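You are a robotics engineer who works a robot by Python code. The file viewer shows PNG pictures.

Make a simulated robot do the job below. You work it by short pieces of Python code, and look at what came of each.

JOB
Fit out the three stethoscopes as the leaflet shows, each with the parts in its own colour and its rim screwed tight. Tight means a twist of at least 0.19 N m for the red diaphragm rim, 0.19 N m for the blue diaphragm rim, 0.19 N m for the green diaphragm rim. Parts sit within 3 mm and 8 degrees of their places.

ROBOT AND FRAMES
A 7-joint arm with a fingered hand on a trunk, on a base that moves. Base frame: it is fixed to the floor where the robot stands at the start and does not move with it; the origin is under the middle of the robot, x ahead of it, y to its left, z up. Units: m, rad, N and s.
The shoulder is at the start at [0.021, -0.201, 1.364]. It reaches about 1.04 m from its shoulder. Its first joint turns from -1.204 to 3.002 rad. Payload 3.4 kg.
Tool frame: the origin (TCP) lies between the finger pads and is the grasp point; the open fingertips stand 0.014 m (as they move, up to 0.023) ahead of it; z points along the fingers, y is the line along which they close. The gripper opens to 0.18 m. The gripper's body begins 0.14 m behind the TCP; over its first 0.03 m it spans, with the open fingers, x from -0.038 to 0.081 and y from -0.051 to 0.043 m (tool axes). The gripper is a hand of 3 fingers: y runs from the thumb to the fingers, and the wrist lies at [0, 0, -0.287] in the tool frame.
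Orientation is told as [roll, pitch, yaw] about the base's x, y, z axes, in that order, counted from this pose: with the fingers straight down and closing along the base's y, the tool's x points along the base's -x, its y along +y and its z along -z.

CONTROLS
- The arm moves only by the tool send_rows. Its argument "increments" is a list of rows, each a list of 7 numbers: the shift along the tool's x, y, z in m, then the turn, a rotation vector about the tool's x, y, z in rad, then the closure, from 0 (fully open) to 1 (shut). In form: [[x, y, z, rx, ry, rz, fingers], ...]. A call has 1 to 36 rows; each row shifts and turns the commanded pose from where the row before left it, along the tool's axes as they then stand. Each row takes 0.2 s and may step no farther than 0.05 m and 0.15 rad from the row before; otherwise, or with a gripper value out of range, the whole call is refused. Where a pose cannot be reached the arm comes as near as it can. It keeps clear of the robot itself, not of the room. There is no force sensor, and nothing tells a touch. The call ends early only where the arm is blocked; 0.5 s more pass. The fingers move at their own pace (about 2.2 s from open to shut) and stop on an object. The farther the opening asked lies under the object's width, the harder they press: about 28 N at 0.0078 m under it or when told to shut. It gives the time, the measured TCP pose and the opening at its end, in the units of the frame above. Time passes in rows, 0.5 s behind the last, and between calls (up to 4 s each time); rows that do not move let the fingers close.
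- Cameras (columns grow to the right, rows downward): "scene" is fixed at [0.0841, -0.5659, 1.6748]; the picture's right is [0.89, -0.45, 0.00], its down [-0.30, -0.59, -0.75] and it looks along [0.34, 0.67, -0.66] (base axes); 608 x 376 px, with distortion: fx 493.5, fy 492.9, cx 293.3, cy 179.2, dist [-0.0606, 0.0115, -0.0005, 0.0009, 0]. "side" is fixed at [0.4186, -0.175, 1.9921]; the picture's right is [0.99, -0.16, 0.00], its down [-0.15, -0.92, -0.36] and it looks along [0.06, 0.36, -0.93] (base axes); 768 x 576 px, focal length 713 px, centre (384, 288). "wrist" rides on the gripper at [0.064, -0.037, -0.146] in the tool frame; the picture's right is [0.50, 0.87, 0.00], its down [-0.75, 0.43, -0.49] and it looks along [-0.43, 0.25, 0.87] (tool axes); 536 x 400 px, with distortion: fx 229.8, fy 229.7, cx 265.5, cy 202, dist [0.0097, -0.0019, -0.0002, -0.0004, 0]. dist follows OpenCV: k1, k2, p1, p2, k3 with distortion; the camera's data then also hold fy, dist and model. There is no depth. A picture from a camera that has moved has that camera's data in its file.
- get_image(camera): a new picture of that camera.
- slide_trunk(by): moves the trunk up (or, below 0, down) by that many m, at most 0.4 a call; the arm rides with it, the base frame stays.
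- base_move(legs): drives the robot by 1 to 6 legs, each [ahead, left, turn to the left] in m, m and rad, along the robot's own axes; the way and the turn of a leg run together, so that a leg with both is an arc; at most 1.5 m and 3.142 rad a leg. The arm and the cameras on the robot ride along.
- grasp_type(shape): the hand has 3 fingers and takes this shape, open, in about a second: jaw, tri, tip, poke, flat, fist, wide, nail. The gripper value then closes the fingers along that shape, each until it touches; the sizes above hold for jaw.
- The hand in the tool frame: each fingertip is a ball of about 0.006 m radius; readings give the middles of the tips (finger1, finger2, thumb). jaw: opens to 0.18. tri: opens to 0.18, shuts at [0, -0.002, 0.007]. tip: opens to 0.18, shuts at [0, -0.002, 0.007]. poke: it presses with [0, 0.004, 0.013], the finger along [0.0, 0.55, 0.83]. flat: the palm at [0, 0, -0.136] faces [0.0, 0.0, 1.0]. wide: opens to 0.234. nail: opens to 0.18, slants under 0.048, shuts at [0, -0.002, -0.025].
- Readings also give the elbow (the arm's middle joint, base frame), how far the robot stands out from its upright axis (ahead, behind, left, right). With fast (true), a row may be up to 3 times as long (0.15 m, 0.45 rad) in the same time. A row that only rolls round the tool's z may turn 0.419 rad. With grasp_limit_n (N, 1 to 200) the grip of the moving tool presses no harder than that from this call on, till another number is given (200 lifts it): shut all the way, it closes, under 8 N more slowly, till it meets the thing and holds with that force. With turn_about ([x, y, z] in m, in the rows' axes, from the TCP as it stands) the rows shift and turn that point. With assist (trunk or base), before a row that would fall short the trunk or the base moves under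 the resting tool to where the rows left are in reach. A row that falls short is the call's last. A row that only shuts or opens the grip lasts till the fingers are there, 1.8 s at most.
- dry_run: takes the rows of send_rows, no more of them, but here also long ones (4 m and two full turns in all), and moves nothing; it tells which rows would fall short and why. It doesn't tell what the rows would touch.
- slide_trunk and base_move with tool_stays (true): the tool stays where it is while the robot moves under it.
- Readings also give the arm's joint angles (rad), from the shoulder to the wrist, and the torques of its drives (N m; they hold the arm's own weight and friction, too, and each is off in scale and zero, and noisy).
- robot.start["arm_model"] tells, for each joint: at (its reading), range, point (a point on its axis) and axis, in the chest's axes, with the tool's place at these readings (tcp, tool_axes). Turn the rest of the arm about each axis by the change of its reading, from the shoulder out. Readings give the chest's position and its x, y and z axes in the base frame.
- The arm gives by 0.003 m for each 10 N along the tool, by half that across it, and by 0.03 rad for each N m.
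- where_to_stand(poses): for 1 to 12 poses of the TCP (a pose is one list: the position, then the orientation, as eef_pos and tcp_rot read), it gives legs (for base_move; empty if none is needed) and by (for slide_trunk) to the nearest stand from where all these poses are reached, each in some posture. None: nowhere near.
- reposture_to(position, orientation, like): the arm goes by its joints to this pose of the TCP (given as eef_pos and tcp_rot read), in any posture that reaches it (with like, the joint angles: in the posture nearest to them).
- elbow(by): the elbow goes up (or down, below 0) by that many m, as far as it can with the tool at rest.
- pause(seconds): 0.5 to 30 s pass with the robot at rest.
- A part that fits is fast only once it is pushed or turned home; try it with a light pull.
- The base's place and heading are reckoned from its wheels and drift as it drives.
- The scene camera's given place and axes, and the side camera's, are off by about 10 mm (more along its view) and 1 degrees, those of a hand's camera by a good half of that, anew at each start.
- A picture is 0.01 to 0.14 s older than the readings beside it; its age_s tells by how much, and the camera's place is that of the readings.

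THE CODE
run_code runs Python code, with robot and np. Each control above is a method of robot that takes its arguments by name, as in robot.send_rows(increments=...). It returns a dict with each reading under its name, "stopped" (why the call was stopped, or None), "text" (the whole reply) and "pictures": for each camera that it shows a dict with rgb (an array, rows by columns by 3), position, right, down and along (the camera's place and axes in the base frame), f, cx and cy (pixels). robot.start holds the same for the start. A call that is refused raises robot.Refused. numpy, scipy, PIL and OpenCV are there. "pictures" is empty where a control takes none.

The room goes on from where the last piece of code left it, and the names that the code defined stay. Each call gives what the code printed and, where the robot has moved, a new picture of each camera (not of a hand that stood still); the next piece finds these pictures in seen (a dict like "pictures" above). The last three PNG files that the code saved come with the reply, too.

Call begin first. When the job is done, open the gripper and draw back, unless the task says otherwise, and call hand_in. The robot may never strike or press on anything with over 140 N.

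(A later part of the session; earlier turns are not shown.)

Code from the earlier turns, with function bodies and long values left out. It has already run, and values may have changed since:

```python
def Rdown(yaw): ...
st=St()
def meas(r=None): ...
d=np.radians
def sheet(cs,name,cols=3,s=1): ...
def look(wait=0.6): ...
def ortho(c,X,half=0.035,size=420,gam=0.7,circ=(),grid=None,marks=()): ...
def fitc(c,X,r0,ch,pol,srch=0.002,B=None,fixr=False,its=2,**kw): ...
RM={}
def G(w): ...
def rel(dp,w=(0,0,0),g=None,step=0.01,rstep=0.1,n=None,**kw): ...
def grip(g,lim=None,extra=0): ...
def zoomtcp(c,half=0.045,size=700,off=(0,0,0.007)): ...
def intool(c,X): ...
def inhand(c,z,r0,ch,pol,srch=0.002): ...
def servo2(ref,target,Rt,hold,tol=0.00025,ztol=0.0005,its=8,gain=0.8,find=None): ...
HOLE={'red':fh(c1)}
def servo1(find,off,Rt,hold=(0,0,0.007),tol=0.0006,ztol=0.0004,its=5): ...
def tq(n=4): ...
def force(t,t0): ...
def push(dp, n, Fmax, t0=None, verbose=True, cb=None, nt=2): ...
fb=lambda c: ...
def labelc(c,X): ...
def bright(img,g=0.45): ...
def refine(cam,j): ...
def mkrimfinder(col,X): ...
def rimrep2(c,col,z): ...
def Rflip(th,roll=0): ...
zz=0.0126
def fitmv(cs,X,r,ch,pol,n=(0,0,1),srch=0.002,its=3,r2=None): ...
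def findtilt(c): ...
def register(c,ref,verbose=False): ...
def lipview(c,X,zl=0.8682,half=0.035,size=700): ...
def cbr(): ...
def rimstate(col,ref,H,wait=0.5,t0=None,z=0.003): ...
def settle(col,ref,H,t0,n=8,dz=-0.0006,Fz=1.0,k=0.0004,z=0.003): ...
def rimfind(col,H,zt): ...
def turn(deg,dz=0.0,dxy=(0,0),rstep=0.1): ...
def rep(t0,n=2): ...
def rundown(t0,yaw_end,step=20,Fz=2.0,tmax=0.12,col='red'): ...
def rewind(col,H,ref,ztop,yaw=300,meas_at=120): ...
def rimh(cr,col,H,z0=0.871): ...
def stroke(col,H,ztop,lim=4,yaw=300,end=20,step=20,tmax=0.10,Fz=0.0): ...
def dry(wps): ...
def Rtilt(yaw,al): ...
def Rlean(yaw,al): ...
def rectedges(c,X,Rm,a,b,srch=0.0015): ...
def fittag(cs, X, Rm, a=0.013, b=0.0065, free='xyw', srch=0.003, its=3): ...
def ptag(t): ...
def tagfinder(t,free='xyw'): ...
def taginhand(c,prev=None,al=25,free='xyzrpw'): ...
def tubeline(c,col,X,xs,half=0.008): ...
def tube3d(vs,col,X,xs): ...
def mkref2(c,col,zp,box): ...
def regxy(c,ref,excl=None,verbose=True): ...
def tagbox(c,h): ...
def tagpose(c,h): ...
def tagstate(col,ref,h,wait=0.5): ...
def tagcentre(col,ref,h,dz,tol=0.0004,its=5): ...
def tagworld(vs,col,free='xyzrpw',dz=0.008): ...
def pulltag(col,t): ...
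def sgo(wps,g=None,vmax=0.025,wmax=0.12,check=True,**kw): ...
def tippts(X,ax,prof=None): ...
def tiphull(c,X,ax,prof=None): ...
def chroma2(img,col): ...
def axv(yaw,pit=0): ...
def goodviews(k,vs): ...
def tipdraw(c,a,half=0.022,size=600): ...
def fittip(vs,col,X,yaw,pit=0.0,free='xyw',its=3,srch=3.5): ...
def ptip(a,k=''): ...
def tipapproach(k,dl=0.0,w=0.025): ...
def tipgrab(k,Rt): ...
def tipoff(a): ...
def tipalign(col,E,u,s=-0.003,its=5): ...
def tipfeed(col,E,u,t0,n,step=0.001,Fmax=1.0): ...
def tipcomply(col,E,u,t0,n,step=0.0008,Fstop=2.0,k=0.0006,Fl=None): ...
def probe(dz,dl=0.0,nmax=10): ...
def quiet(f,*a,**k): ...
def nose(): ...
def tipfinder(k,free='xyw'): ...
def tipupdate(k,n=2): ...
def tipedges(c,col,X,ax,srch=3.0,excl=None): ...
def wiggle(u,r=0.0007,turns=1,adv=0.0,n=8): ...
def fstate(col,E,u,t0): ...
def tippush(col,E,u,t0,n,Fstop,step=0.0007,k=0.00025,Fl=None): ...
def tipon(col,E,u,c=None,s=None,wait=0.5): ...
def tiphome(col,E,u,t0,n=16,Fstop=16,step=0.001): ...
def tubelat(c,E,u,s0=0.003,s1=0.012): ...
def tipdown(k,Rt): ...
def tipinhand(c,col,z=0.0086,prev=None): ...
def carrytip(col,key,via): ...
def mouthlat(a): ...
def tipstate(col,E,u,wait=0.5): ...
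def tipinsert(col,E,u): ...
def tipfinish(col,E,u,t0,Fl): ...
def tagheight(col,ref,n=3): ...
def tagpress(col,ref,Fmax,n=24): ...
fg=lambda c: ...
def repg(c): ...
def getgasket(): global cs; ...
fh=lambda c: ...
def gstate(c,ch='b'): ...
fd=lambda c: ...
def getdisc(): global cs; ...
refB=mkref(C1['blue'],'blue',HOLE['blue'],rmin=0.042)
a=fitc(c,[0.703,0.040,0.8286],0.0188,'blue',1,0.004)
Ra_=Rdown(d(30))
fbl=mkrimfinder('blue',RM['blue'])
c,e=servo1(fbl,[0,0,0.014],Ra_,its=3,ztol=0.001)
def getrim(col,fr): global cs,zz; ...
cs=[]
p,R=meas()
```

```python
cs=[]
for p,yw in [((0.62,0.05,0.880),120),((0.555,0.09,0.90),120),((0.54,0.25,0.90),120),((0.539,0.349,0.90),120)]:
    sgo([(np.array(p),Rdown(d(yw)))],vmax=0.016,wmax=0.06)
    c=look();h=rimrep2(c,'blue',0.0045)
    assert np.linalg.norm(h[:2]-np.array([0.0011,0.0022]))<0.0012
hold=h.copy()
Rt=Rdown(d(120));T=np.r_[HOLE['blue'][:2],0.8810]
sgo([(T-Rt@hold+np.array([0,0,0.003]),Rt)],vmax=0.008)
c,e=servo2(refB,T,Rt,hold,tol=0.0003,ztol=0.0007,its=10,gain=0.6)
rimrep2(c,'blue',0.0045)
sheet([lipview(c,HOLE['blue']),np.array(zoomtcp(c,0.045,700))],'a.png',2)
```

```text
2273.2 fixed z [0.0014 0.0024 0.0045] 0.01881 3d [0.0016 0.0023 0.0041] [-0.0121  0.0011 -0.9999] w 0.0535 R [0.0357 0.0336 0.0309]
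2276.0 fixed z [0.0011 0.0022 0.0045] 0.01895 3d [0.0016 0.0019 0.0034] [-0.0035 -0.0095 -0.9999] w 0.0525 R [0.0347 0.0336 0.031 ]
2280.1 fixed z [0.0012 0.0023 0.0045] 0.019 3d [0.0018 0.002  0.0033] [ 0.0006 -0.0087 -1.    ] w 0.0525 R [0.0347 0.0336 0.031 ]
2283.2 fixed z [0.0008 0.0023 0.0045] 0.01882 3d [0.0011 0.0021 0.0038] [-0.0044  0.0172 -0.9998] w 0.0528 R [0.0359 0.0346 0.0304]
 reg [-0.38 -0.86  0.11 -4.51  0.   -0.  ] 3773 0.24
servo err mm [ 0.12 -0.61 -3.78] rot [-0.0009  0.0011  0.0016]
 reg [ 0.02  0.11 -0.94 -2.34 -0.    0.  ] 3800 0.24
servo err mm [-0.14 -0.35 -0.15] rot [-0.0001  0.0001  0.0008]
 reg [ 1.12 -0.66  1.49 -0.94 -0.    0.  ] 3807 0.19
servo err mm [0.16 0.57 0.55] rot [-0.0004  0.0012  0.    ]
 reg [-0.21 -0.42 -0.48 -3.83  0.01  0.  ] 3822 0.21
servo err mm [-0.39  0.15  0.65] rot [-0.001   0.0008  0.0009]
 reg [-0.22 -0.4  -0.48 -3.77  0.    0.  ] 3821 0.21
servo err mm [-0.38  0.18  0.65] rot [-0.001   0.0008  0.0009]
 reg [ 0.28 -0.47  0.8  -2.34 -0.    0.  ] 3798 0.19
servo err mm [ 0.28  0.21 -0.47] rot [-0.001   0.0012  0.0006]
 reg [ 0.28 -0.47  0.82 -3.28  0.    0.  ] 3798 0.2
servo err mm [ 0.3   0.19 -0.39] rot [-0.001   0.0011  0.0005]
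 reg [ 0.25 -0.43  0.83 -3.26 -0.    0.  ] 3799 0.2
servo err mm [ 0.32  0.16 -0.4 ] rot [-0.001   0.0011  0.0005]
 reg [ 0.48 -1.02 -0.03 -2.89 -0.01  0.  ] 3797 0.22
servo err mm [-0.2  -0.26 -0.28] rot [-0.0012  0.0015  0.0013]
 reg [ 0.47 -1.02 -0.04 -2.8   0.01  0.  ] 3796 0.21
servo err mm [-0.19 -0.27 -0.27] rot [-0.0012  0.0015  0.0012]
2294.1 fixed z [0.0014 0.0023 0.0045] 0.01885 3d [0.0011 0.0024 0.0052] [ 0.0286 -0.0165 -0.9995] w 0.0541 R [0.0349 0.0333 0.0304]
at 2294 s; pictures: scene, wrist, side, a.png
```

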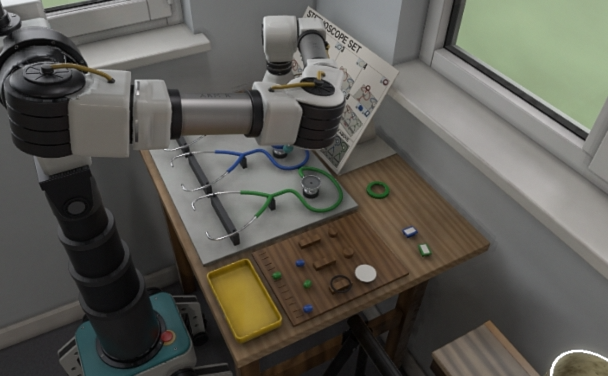

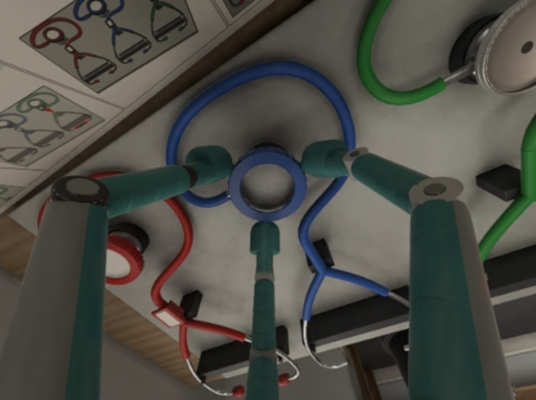

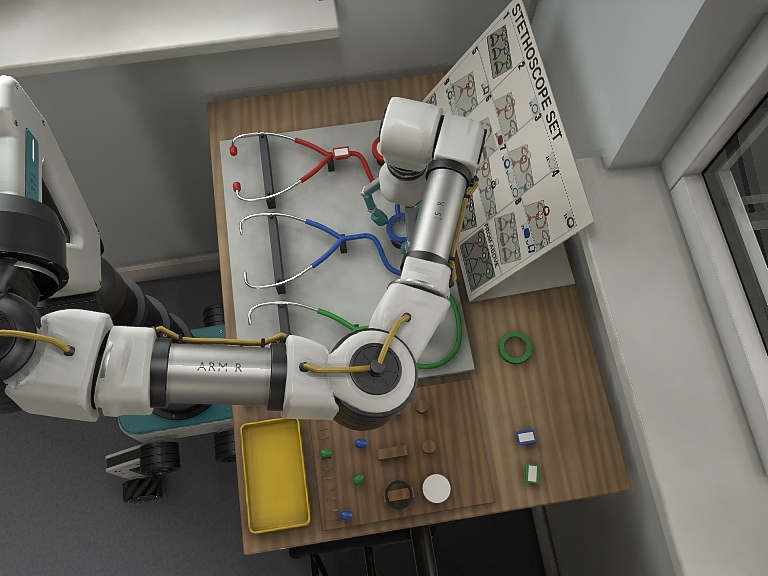

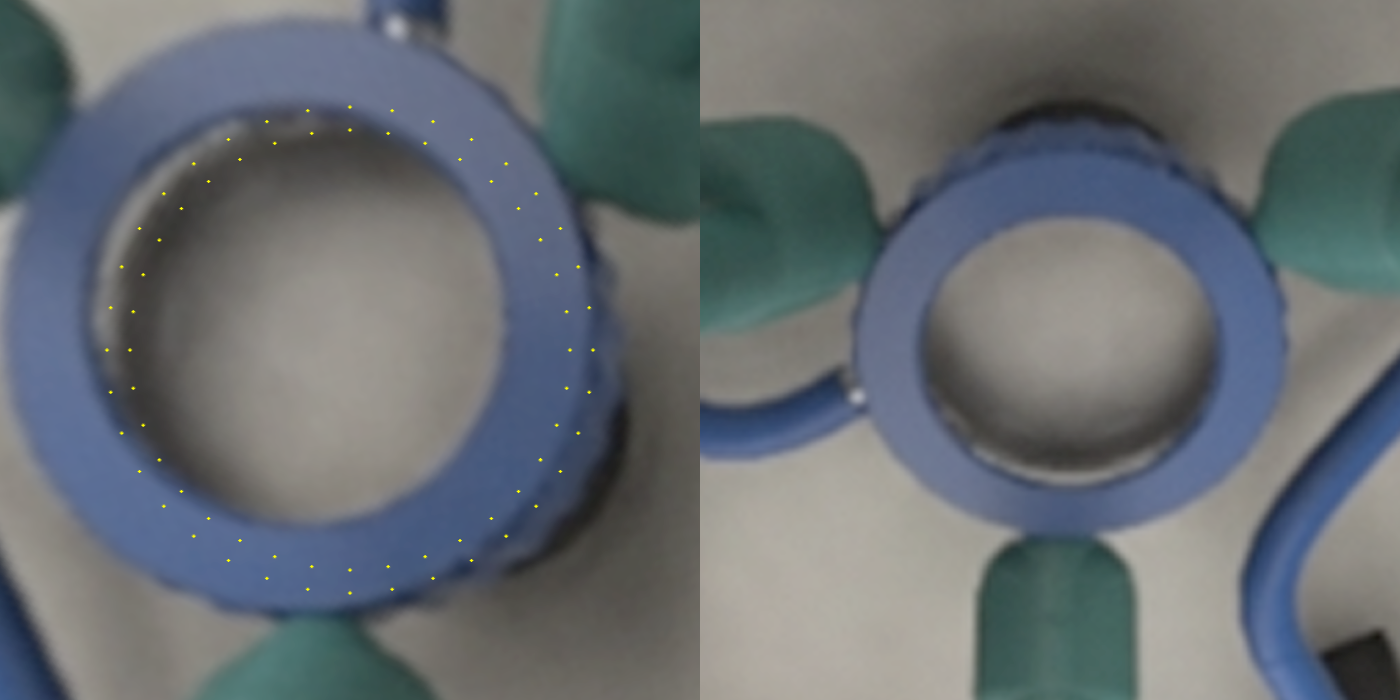

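```python
def rimdown(col,ref,H,zh,n=14):
    t0=tq(4)
    for i in range(n):
        c=look(0.5);cr=register(c,ref);a=inhand(cr,zh,0.0188,col,1,0.003)
        X=cr['P']+cr['R']@a[0];F=force(tq(2),t0);e=(H-X)[:2]
        print(i,'rim',((X-H)*1000).round(1),'top %.4f'%X[2],'inhand',(a[0]*1000).round(1),'F',F.round(1))
        if F[2]>1.0 or X[2]<0.8715: break
        dz=-0.001 if np.linalg.norm(e)<0.0007 else (-0.0003 if X[2]>0.8785 or X[2]<0.876 else 0)
        rel(np.r_[e*0.6,dz])
    return cr,t0,F
cr,t0,F=rimdown('blue',refB,HOLE['blue'],0.0045)
rimstate('blue',refB,HOLE['blue'],z=0.0045)
sheet([lipview(cr,HOLE['blue']),np.array(zoomtcp(cr,0.045,700))],'a.png',2)
```

```text
0 rim [ 0.4 -0.2 15.7] top 0.8813 inhand [1.3 2.3 4.5] F [-0.  -0.   0.1]
1 rim [ 0.6 -0.7 14.6] top 0.8802 inhand [1.4 2.2 4.5] F [-0.1 -0.  -0.1]
2 rim [ 0.3  0.2 13.6] top 0.8792 inhand [1.4 2.2 4.5] F [-0.1  0.1 -0.1]
3 rim [ 0.3  0.2 13.6] top 0.8792 inhand [1.4 2.3 4.5] F [ 0.  -0.   0.1]
4 rim [ 0.1 -0.2 11.9] top 0.8775 inhand [1.5 2.2 4.5] F [ 0.1 -0.1 -0. ]
5 rim [-0.  -0.1 11.1] top 0.8767 inhand [2.  2.  4.5] F [ 1.1 -1.3  0.2]
6 rim [ 0.9 -0.6  8.7] top 0.8743 inhand [2.4 1.6 4.5] F [ 1.3 -0.2 -0.7]
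7 rim [ 0.8 -0.5  8.7] top 0.8743 inhand [2.6 1.  4.5] F [ 2.7 -0.8 -0.1]
8 rim [ 0.8 -0.5  8.7] top 0.8743 inhand [2.7 1.  4.5] F [ 2.7 -0.8 -0.1]
9 rim [ 0.8 -0.5  8.6] top 0.8742 inhand [3.  1.1 4.5] F [ 3.  -2.   0.3]
10 rim [ 0.8 -0.5  8.6] top 0.8742 inhand [3.1 1.2 4.5] F [ 2.9 -2.   0.2]
11 rim [ 0.6 -0.5  8.2] top 0.8738 inhand [3.2 1.4 4.5] F [ 2.9 -2.5  1.7]
rim-hole mm [ 1.3 -0.9  9.7] n [ 0.007 -0.001] intool [3.9 1.  2.9] R [36.3 32.5 31.6]
at 2320 s; pictures: scene, wrist, side, a.png
```

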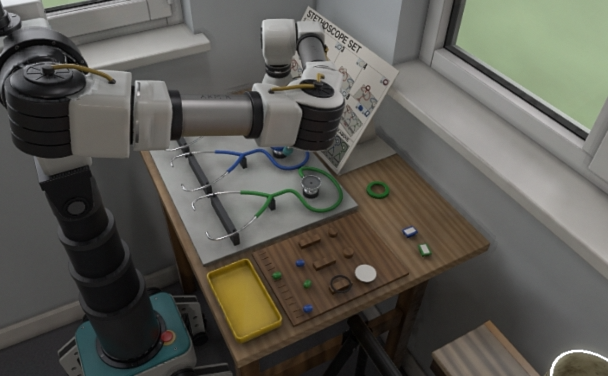

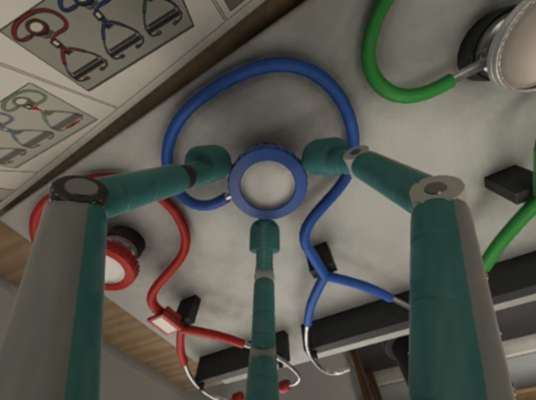

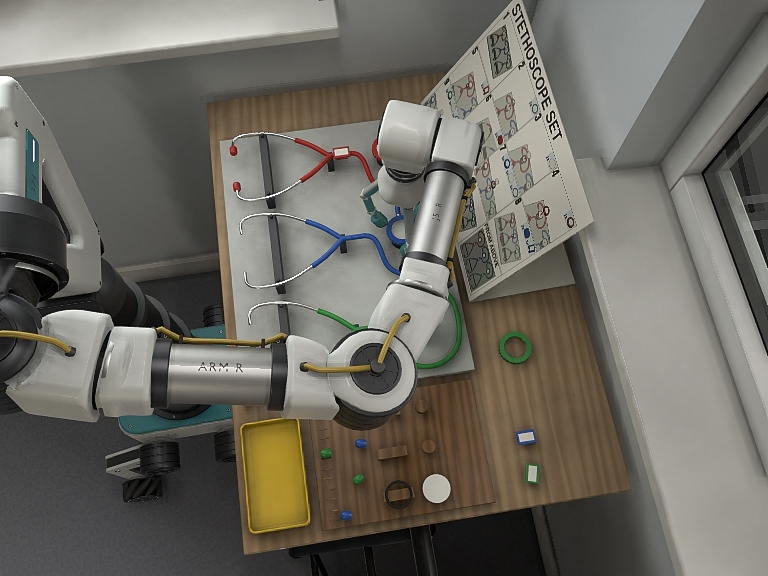

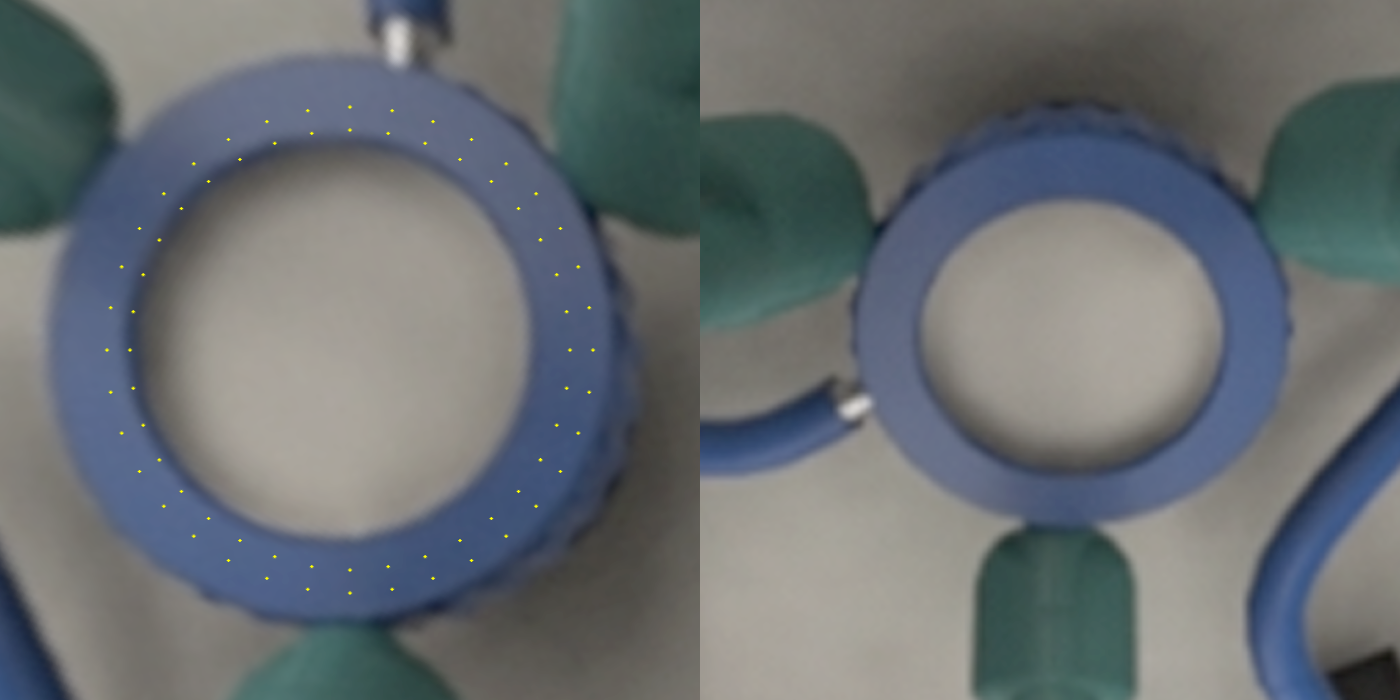

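```python
cr,a=settle('blue',refB,HOLE['blue'],t0,n=10,z=0.004)
print(cr['P'],rimh(cr,'blue',HOLE['blue'],0.873))
sheet([lipview(cr,HOLE['blue']),np.array(zoomtcp(cr,0.045,700))],'a.png',2)
```

```text
rim-hole mm [ 1.4 -0.9 10. ] n [-0.001  0.001] intool [3.7 0.8 2.9] R [36.3 32.5 31.6]
   F [ 2.6 -1.   0.6] t7 0.12
rim-hole mm [ 1.3 -0.8  9.9] n [0.003 0.004] intool [3.5 0.8 2.7] R [36.3 32.5 31.6]
   F [ 2.6 -0.7  1.8] t7 0.13
rim-hole mm [ 1.3 -0.8  9.8] n [-0.004  0.003] intool [3.5 0.8 2.8] R [36.3 32.5 31.6]
   F [ 2.6 -0.7  1.7] t7 0.15
rim-hole mm [ 1.4 -0.9 10.1] n [-0.006  0.011] intool [3.3 0.8 2.2] R [35.6 32.5 31.6]
   F [1.6 0.4 2.5] t7 0.15
rim-hole mm [ 1.3 -0.8  9.8] n [-0.004  0.008] intool [3.  1.4 2.6] R [35.6 32.5 31. ]
   F [0.5 0.4 2.4] t7 0.15
[0.5409 0.3517 0.878 ] [0.5399 0.3491 0.8724]
at 2330 s; pictures: scene, wrist, side, a.png
```

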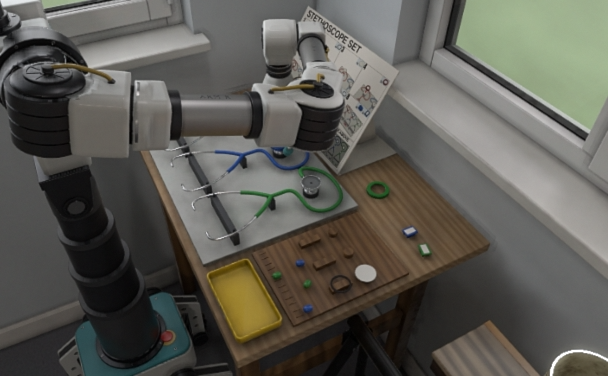

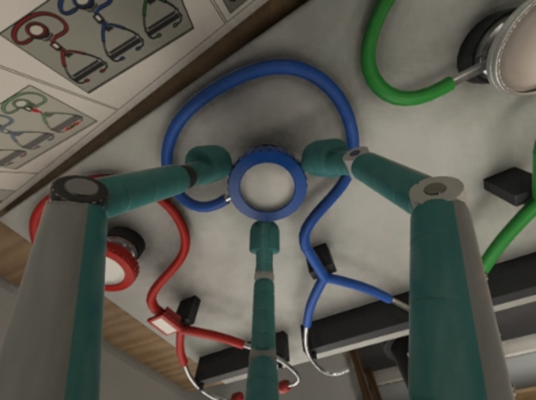

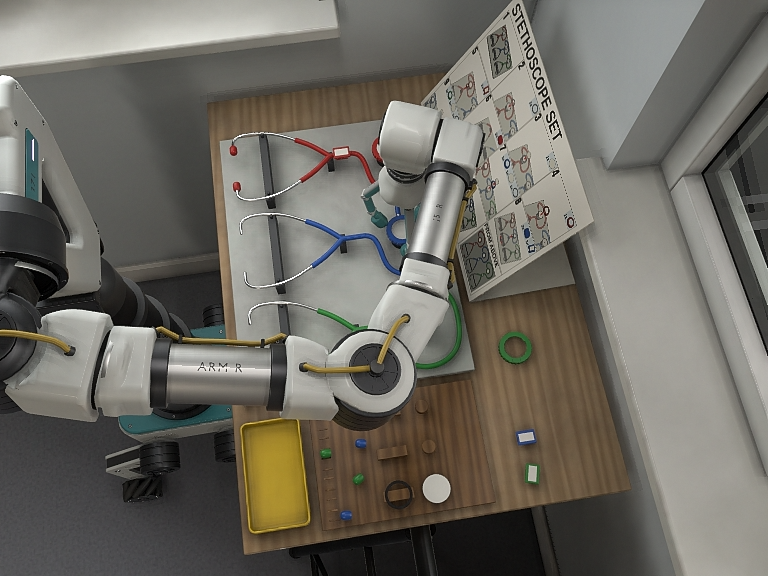

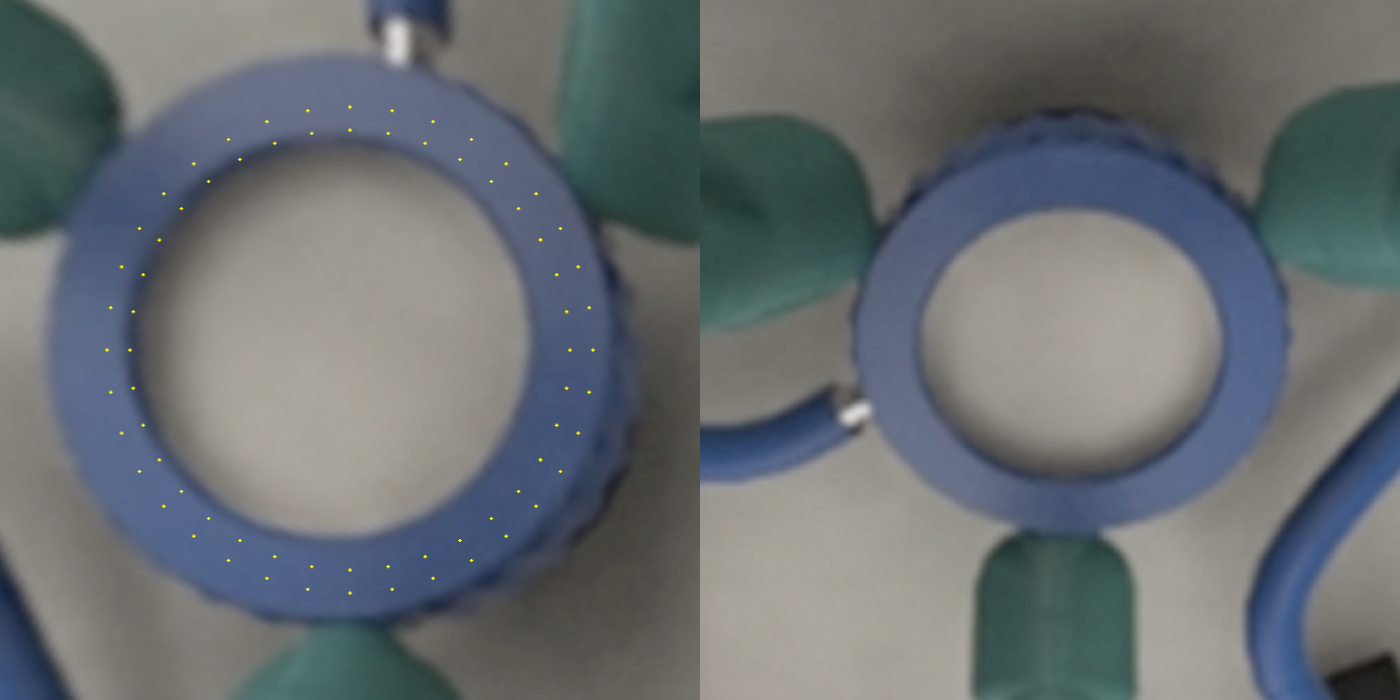

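```python
HB=HOLE['blue']
rel([0,0,0.0005])
a,out=rewind('blue',HB,refB,0.873)
print(rimh(register(look(),refB),'blue',HB) if False else '')
cs=[]
hit,t0=stroke('blue',HB,0.8728,Fz=2.0);print(hit)
sheet([ortho(c,np.r_[HB[:2],0.8725],0.045,400,circ=(0.019,)) for c in cs[-4:]],'a.png',4)
```

```text
multi-view (array([0.5405, 0.3498, 0.8714]), array([ 0.0793, -0.034 ,  0.9963]), np.float64(0.0001806876621251001), 202)

servo err mm [-0.6   0.3  -5.96] rot [-0.0047 -0.0016 -0.0016]
servo err mm [ 0.49  0.2  -0.47] rot [-0.004  -0.0014 -0.0009]
t0 [23.7175 -1.3475  9.17    1.3475  0.895   0.0275  0.15  ]
yaw 300.1 P [0.5385 0.3504 0.8785] F [-0.  -0.  -0.4] t7 0.000 R [32.2 33.4 31.4]
yaw 280.3 P [0.5386 0.35   0.8785] F [-0.8  1.  -0.1] t7 0.015 R [33.1 33.1 31.4]
     inhand [1.  0.3 4. ] 0.01896
yaw 260.2 P [0.5387 0.3506 0.8783] F [-0.8  1.2  0.2] t7 0.020 R [32.7 33.6 31.4]
     inhand [0.5 0.4 4. ] 0.01902
yaw 240.3 P [0.5394 0.35   0.8779] F [-0.2  1.9  2.7] t7 0.020 R [32.3 32.8 31.4]
     inhand [0.6 0.4 4. ] 0.01904
yaw 220.1 P [0.5396 0.3506 0.8774] F [-0.6  1.3  0.5] t7 0.025 R [32.3 33.9 31.4]
     inhand [0.4 0.1 4. ] 0.01904
yaw 200.2 P [0.5396 0.3508 0.8774] F [ 1.  -0.3  2.9] t7 0.035 R [32.3 32.4 31.4]
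     inhand [0.4 1.1 4. ] 0.01913
yaw 180.1 P [0.54   0.3504 0.8778] F [0.7 1.3 0.1] t7 0.015 R [32.8 32.4 31.4]
     inhand [0.5 0.5 4. ] 0.01904
yaw 160.3 P [0.5396 0.3508 0.8776] F [ 2.8 -0.5  0.6] t7 0.015 R [33.7 32.4 31.4]
     inhand [1.2 0.9 4. ] 0.01902
yaw 140.4 P [0.5402 0.3508 0.8772] F [ 1.8 -2.2  2.6] t7 0.015 R [33.7 32.4 31.4]
     inhand [0.9 1.  4. ] 0.019
yaw 120.2 P [0.5396 0.3495 0.8774] F [ 1.4 -0.1  2.5] t7 0.010 R [32.  32.  31.4]
     inhand [0.6 0.5 4. ] 0.01901
yaw 100.2 P [0.5405 0.3499 0.8774] F [ 0.2 -2.3  0.9] t7 0.015 R [34.1 32.9 31.4]
     inhand [1.1 1.4 4. ] 0.01899
yaw 80.3 P [0.54   0.3496 0.8768] F [ 2.  -2.3  2.7] t7 0.015 R [34.1 32.9 31.4]
     inhand [0.8 0.7 4. ] 0.01914
yaw 60.4 P [0.5411 0.3504 0.877 ] F [ 1.7 -2.7  1. ] t7 0.035 R [34.1 32.9 31.4]
     inhand [1.  0.6 4. ] 0.01909
yaw 40.1 P [0.5414 0.3501 0.8767] F [-0.6 -2.6  2.2] t7 0.025 R [34.1 32.9 31.4]
     inhand [1.  0.8 4. ] 0.01916
yaw 20.3 P [0.5398 0.3485 0.8757] F [ 0.2 -0.2  2.8] t7 0.025 R [34.1 32.9 31.4]
     inhand [0.5 1.2 4. ] 0.01918
False
at 2380 s; pictures: scene, wrist, side, a.png
```

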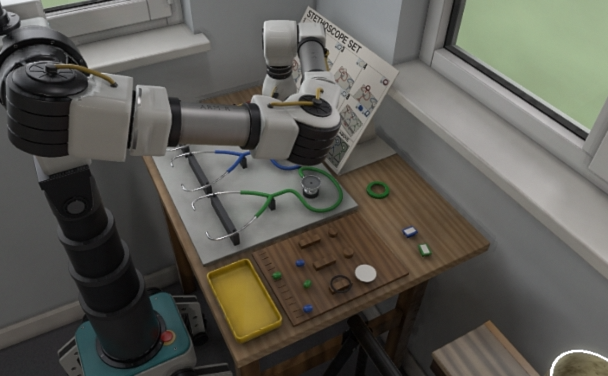

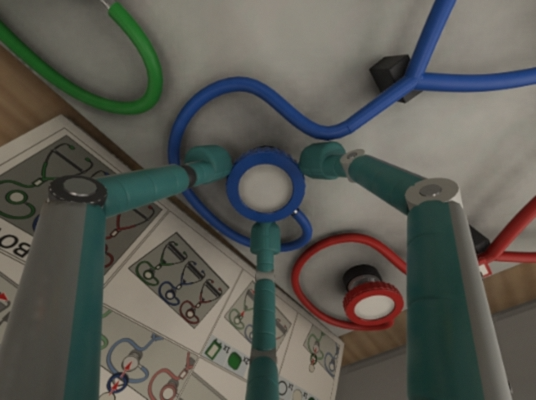

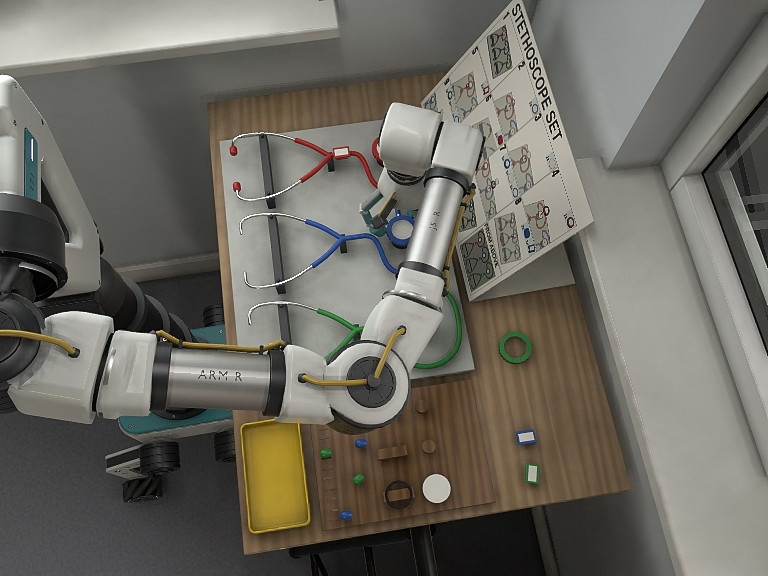

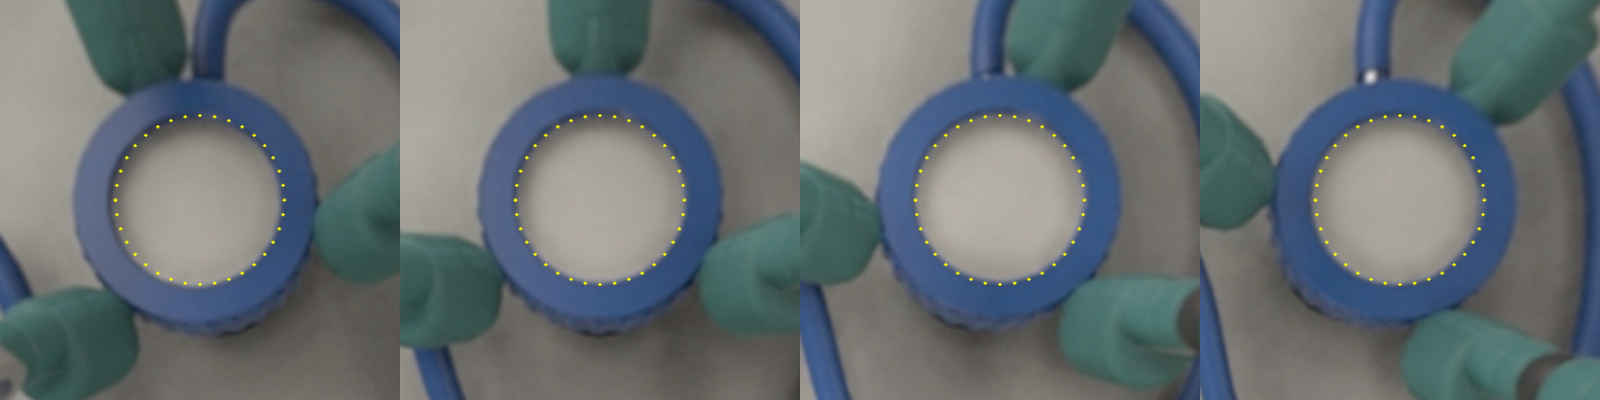

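```python
a,out=rewind('blue',HB,refB,0.872);print(rimh(register(out[0],refB),'blue',HB))
cs=[]
hit,t0=stroke('blue',HB,0.8718,Fz=0.5);print(hit)
if not hit:
    a,out=rewind('blue',HB,refB,0.871);print(rimh(register(out[0],refB),'blue',HB))
```

```text
rim-hole mm [ 1.3 -0.5  9.1] n [ 0.004 -0.003] intool [-0.2 -0.9  9.2] R [36.5 37.2 37.3]
multi-view (array([0.5402, 0.3502, 0.8717]), array([0.0005, 0.0174, 0.9998]), np.float64(0.00019868068341206968), 360)
[0.5401 0.3495 0.8719]
servo err mm [ 0.08  0.69 -7.39] rot [0.0006 0.0013 0.0042]
servo err mm [-0.24  0.06  0.99] rot [0.0013 0.0016 0.0041]
servo err mm [-0.33  0.11  0.99] rot [0.0013 0.0016 0.0042]
servo err mm [ 0.65 -0.06 -0.67] rot [0.0016 0.0016 0.0045]
t0 [23.675  -1.41    9.11    1.4125  0.865   0.0275  0.1325]
yaw 299.7 P [0.5395 0.3488 0.8769] F [-0.2  0.5 -0.2] t7 -0.013 R [32.  34.1 31.6]
yaw 280.0 P [0.5397 0.3486 0.8773] F [-0.9  1.3 -2.6] t7 0.047 R [32.  32.9 31.6]
     inhand [0.5 0.2 4. ] 0.01901
yaw 260.2 P [0.5402 0.3505 0.8761] F [-1.7 -0.4 -3.2] t7 0.037 R [32.  33.7 33.1]
     inhand [ 0.1 -0.1  4. ] 0.01901
yaw 240.1 P [0.5403 0.3502 0.8761] F [-1.1  1.4 -3. ] t7 0.033 R [32.  32.5 33.1]
     inhand [ 0.2 -0.1  4. ] 0.01902
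yaw 220.3 P [0.5397 0.3506 0.8764] F [ 1.5 -1.2  0.1] t7 0.047 R [33.2 32.5 32.2]
     inhand [0.1 1.1 4. ] 0.01912
yaw 199.9 P [0.5402 0.3502 0.8764] F [ 0.5  0.9 -0. ] t7 0.047 R [32.7 32.5 32.2]
     inhand [0.  0.6 4. ] 0.01916
yaw 180.0 P [0.5406 0.3504 0.8754] F [ 2.1 -1.9  0.1] t7 0.037 R [32.7 32.5 32.2]
     inhand [0.4 1.2 4. ] 0.01916
yaw 160.0 P [0.5403 0.3498 0.8763] F [ 2.3 -0.  -0.5] t7 0.027 R [32.7 32.5 32.2]
     inhand [0.3 0.6 4. ] 0.01908
yaw 140.0 P [0.5399 0.3495 0.8771] F [ 2.5 -0.4  0.1] t7 0.032 R [33.4 32.5 33. ]
     inhand [0.3 0.1 4. ] 0.01911
yaw 119.9 P [0.5411 0.3511 0.8754] F [-0.6 -2.4  0. ] t7 0.057 R [32.6 33.9 31.7]
     inhand [-0.1  1.3  4. ] 0.01905
yaw 100.0 P [0.5406 0.3495 0.8754] F [-0.9  0.6 -0.4] t7 0.032 R [32.6 32.9 31.7]
     inhand [-0.2  1.   4. ] 0.01902
yaw 79.9 P [0.5403 0.3493 0.8755] F [-0.1 -0.9 -0.1] t7 0.033 R [32.6 32.9 31.7]
     inhand [-0.2  0.8  4. ] 0.01916
yaw 60.0 P [0.5401 0.3494 0.8754] F [-0.2  0.  -0.2] t7 0.023 R [32.3 32.5 31.7]
     inhand [-0.   0.7  4. ] 0.01913
yaw 39.9 P [0.5393 0.3503 0.8758] F [0.4 0.4 0.1] t7 0.033 R [32.1 33.2 31.7]
     inhand [-0.4  0.7  4. ] 0.01919
yaw 19.9 P [0.5405 0.3498 0.8768] F [-1.1 -1.7  0.4] t7 0.037 R [31.3 32.6 31.7]
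     inhand [0.7 0.5 4. ] 0.01911
False
rim-hole mm [ 1.4 -0.6  8.8] n [0.001 0.003] intool [ 1.2 -0.2 10.6] R [37.1 37.9 37.3]
multi-view (array([0.5405, 0.3497, 0.8714]), array([0.0179, 0.0156, 0.9997]), np.float64(0.00033443283329715606), 297)
[0.5401 0.3494 0.8713]
at 2456 s; pictures: scene, wrist, side
```

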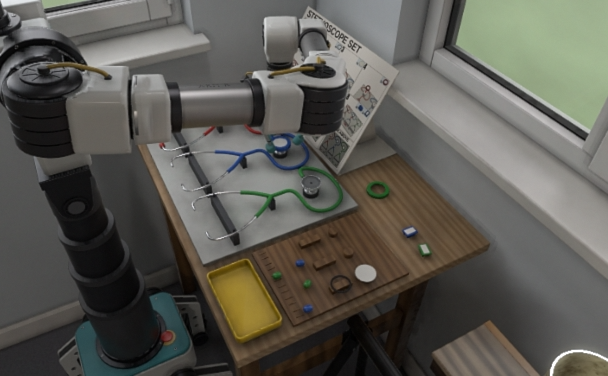

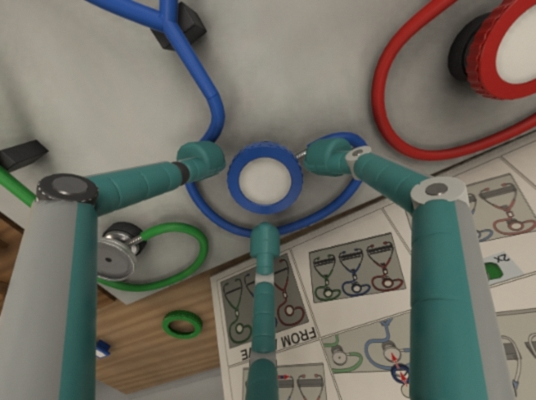

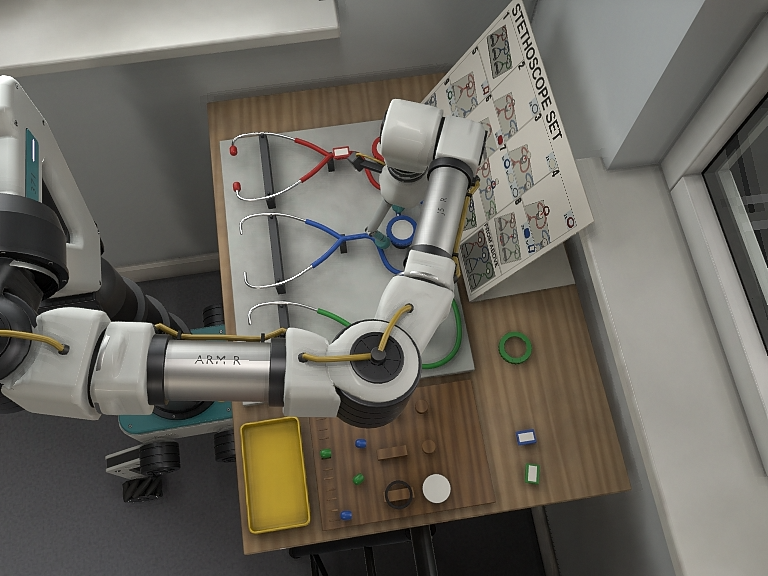

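```python
cs=[]
hit,t0=stroke('blue',HB,0.8713,Fz=0.0,step=15);print(hit)
if not hit:
    a,out=rewind('blue',HB,refB,0.871);print(rimh(register(out[0],refB),'blue',HB))
```

```text
servo err mm [-0.87  1.27 -8.61] rot [ 0.0014 -0.0033 -0.0019]
servo err mm [ 0.47 -0.14  0.07] rot [ 0.0013 -0.0027 -0.0021]
t0 [23.76   -1.415   9.17    1.365   0.8975  0.0325  0.1475]
yaw 300.1 P [0.5395 0.3492 0.8762] F [ 0.4  0.2 -0.1] t7 -0.002 R [33.  32.  33.2]
yaw 285.3 P [0.5393 0.3494 0.8761] F [ 1.  -0.3 -0.1] t7 0.022 R [33.  33.3 32.2]
     inhand [-0.4  0.4  4. ] 0.01917
yaw 270.3 P [0.539  0.3512 0.8753] F [ 1.5 -2.5 -1.5] t7 0.058 R [31.2 33.3 32.2]
     inhand [-0.8  0.6  4. ] 0.01914
yaw 255.6 P [0.5396 0.3504 0.8748] F [0.4 0.9 2.7] t7 0.023 R [32.5 33.3 32.2]
     inhand [-0.5  0.5  4. ] 0.01931
yaw 240.0 P [0.5401 0.3502 0.8747] F [-1.3 -1.3  0.3] t7 0.038 R [32.5 33.  32.6]
     inhand [-0.7 -0.1  4. ] 0.01921
yaw 225.4 P [0.5398 0.3502 0.8748] F [ 0.2 -0.2  0.3] t7 0.013 R [32.6 33.6 31.7]
     inhand [-0.5  0.3  4. ] 0.01924
yaw 210.2 P [0.5401 0.3502 0.8749] F [-0.9 -1.6  0.1] t7 0.022 R [32.6 33.1 31.7]
     inhand [-0.7  0.4  4. ] 0.01921
yaw 195.2 P [0.5401 0.3504 0.8757] F [ 1.5 -0.3  0.1] t7 0.008 R [32.1 32.  31.7]
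     inhand [0.1 0.3 4. ] 0.01922
yaw 180.2 P [0.5401 0.3489 0.8758] F [ 0.7  0.7 -0. ] t7 0.027 R [32.6 32.  33. ]
     inhand [-0.4 -0.1  4. ] 0.01924
yaw 165.2 P [0.5403 0.3494 0.8757] F [ 0.1 -1.4  0.8] t7 0.013 R [32.6 33.  32.6]
     inhand [-0.5  0.6  4. ] 0.01923
yaw 150.5 P [0.5394 0.3493 0.876 ] F [-0.4 -0.5  0.2] t7 0.148 R [32.  32.5 32.7]
     inhand [-0.3  0.3  4. ] 0.01918
True
at 2484 s; pictures: scene, wrist, side
```

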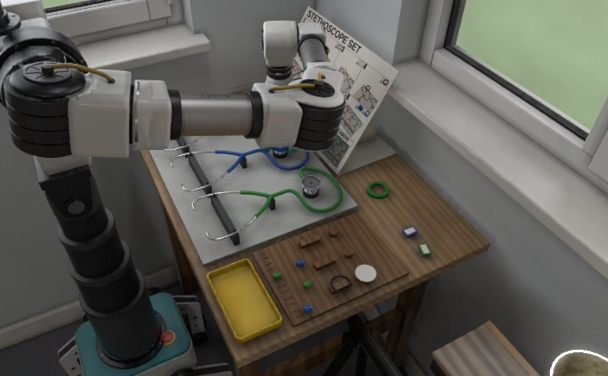

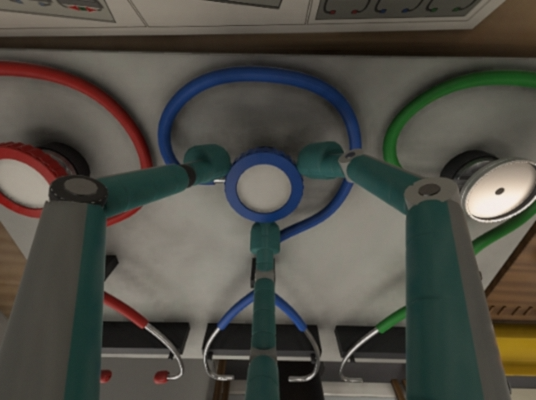

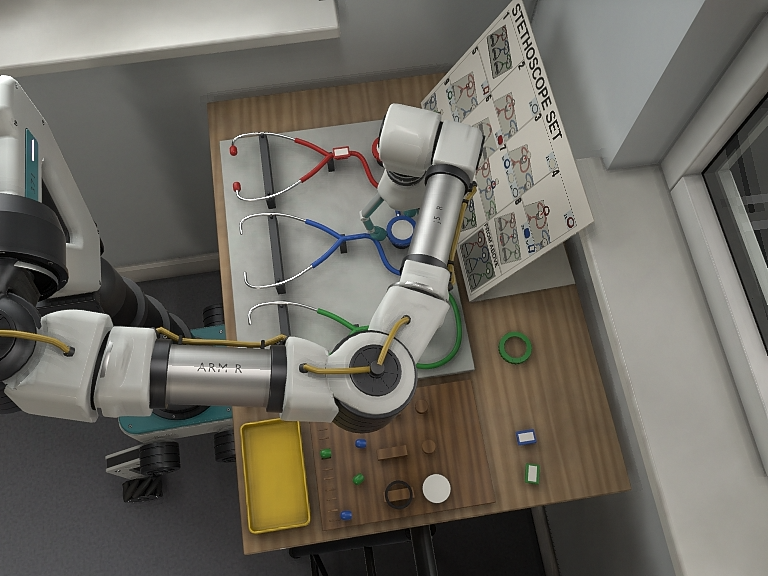

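```python
def tighten(t0):
    global cs
    rep(t0,4)
    grip(1.0,lim=9,extra=1)
    F,t7=rep(t0,4)
    cs=[look(0)]
    for i in range(12):
        if t7>0.30: break
        turn(2.0);F,t7=rep(t0,4);cs.append(look(0))
    sheet([np.array(zoomtcp(c,0.04,500)) for c in (cs[0],cs[len(cs)//2],cs[-1])],'a.png',3)
    return t7
print(tighten(t0))
```

```text
yaw 150.5 P [0.5395 0.3494 0.876 ] F [ 0.1 -0.4 -0.3] t7 0.170 R [32.  33.7 32.7]
yaw 150.5 P [0.5394 0.3497 0.8761] F [ 1.  -2.4 -2.1] t7 0.175 R [31.3 32.  32.7]
yaw 148.7 P [0.5396 0.3497 0.8761] F [-1.2 -2.2 -2.9] t7 0.192 R [32.  32.3 30.5]
yaw 146.4 P [0.5395 0.3499 0.8762] F [-0.2 -2.9 -2.8] t7 0.233 R [32.6 32.3 30.5]
yaw 144.7 P [0.5409 0.3488 0.8755] F [-0.3 -0.8 -2.9] t7 0.255 R [31.5 32.  32.2]
yaw 142.5 P [0.5404 0.3488 0.8755] F [ 1.3 -0.6 -2.8] t7 0.265 R [31.8 32.  32.2]
yaw 140.8 P [0.5404 0.3492 0.8756] F [ 1.2 -2.4 -2.6] t7 0.302 R [31.8 32.  32.2]
0.3025
at 2503 s; pictures: scene, wrist, side, a.png
```

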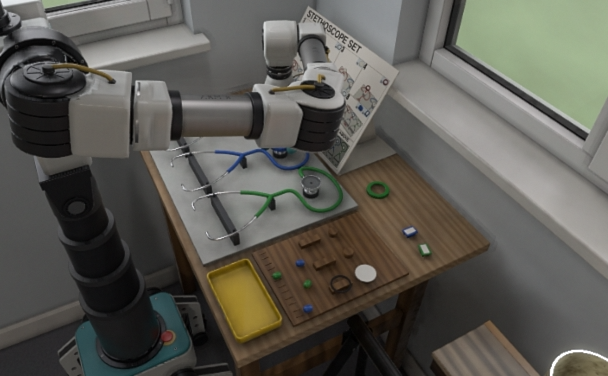

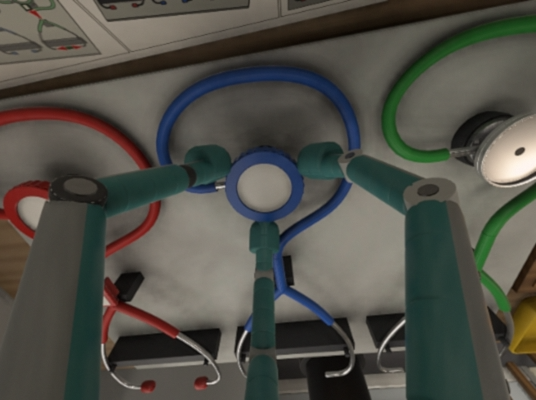

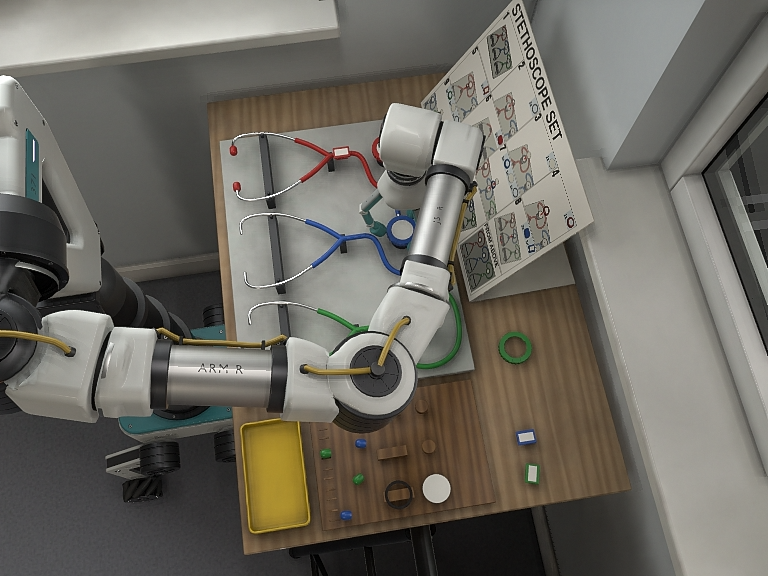

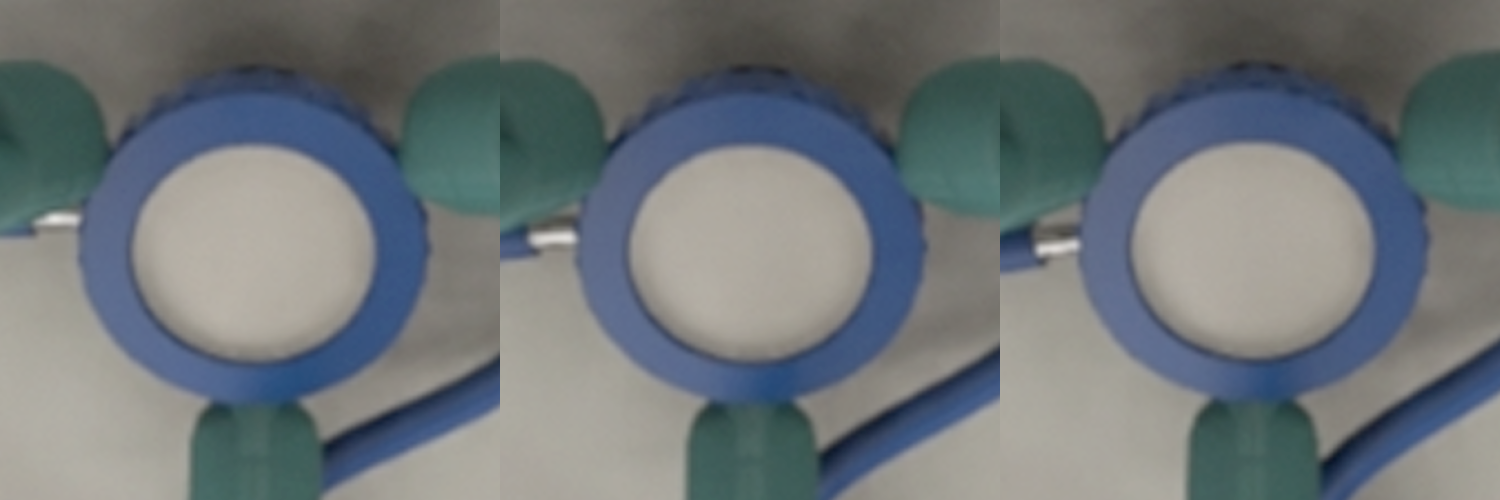

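```python
grip(G(0.062),extra=1);rep(t0,4)
c=look(0);ca=c
t1=tq(4)
grip(1.0,lim=9,extra=2);rep(t1,3)
for i in range(7):
    turn(1.0);F,t7=rep(t1,3)
    if t7>0.30: break
grip(G(0.062),extra=1);rep(t1,3);cb=look(0)
sheet([ortho(x,np.r_[HB[:2],0.8665],0.04,800) for x in (ca,cb)],'a.png',2)
```

```text
yaw 140.3 P [0.5394 0.3493 0.876 ] F [ 0.3 -0.2  0.1] t7 -0.002 R [37.4 37.1 36.7]
yaw 140.3 P [0.5394 0.3494 0.8759] F [ 0.3  0.2 -0.5] t7 -0.018 R [32.7 32.4 31.9]
yaw 139.1 P [0.5394 0.3493 0.8758] F [-0.5  1.7 -0.1] t7 0.068 R [32.7 31.4 31.9]
yaw 138.4 P [0.5395 0.3495 0.8757] F [-1.1  1.2 -0.2] t7 0.145 R [32.7 31.4 32.2]
yaw 137.9 P [0.5394 0.3494 0.8757] F [-0.7  1.7 -0.1] t7 0.198 R [32.7 31.4 32.2]
yaw 136.7 P [0.5396 0.3492 0.8757] F [ 0.1  1.1 -0.1] t7 0.252 R [32.7 31.6 32.2]
yaw 135.7 P [0.5404 0.3493 0.8761] F [-0.5  1.8 -0.1] t7 0.302 R [32.7 32.6 32.2]
yaw 135.2 P [0.5406 0.349  0.8762] F [-0.  -0.2  0. ] t7 -0.012 R [37.3 37.3 37. ]
at 2524 s; pictures: scene, wrist, side, a.png
```

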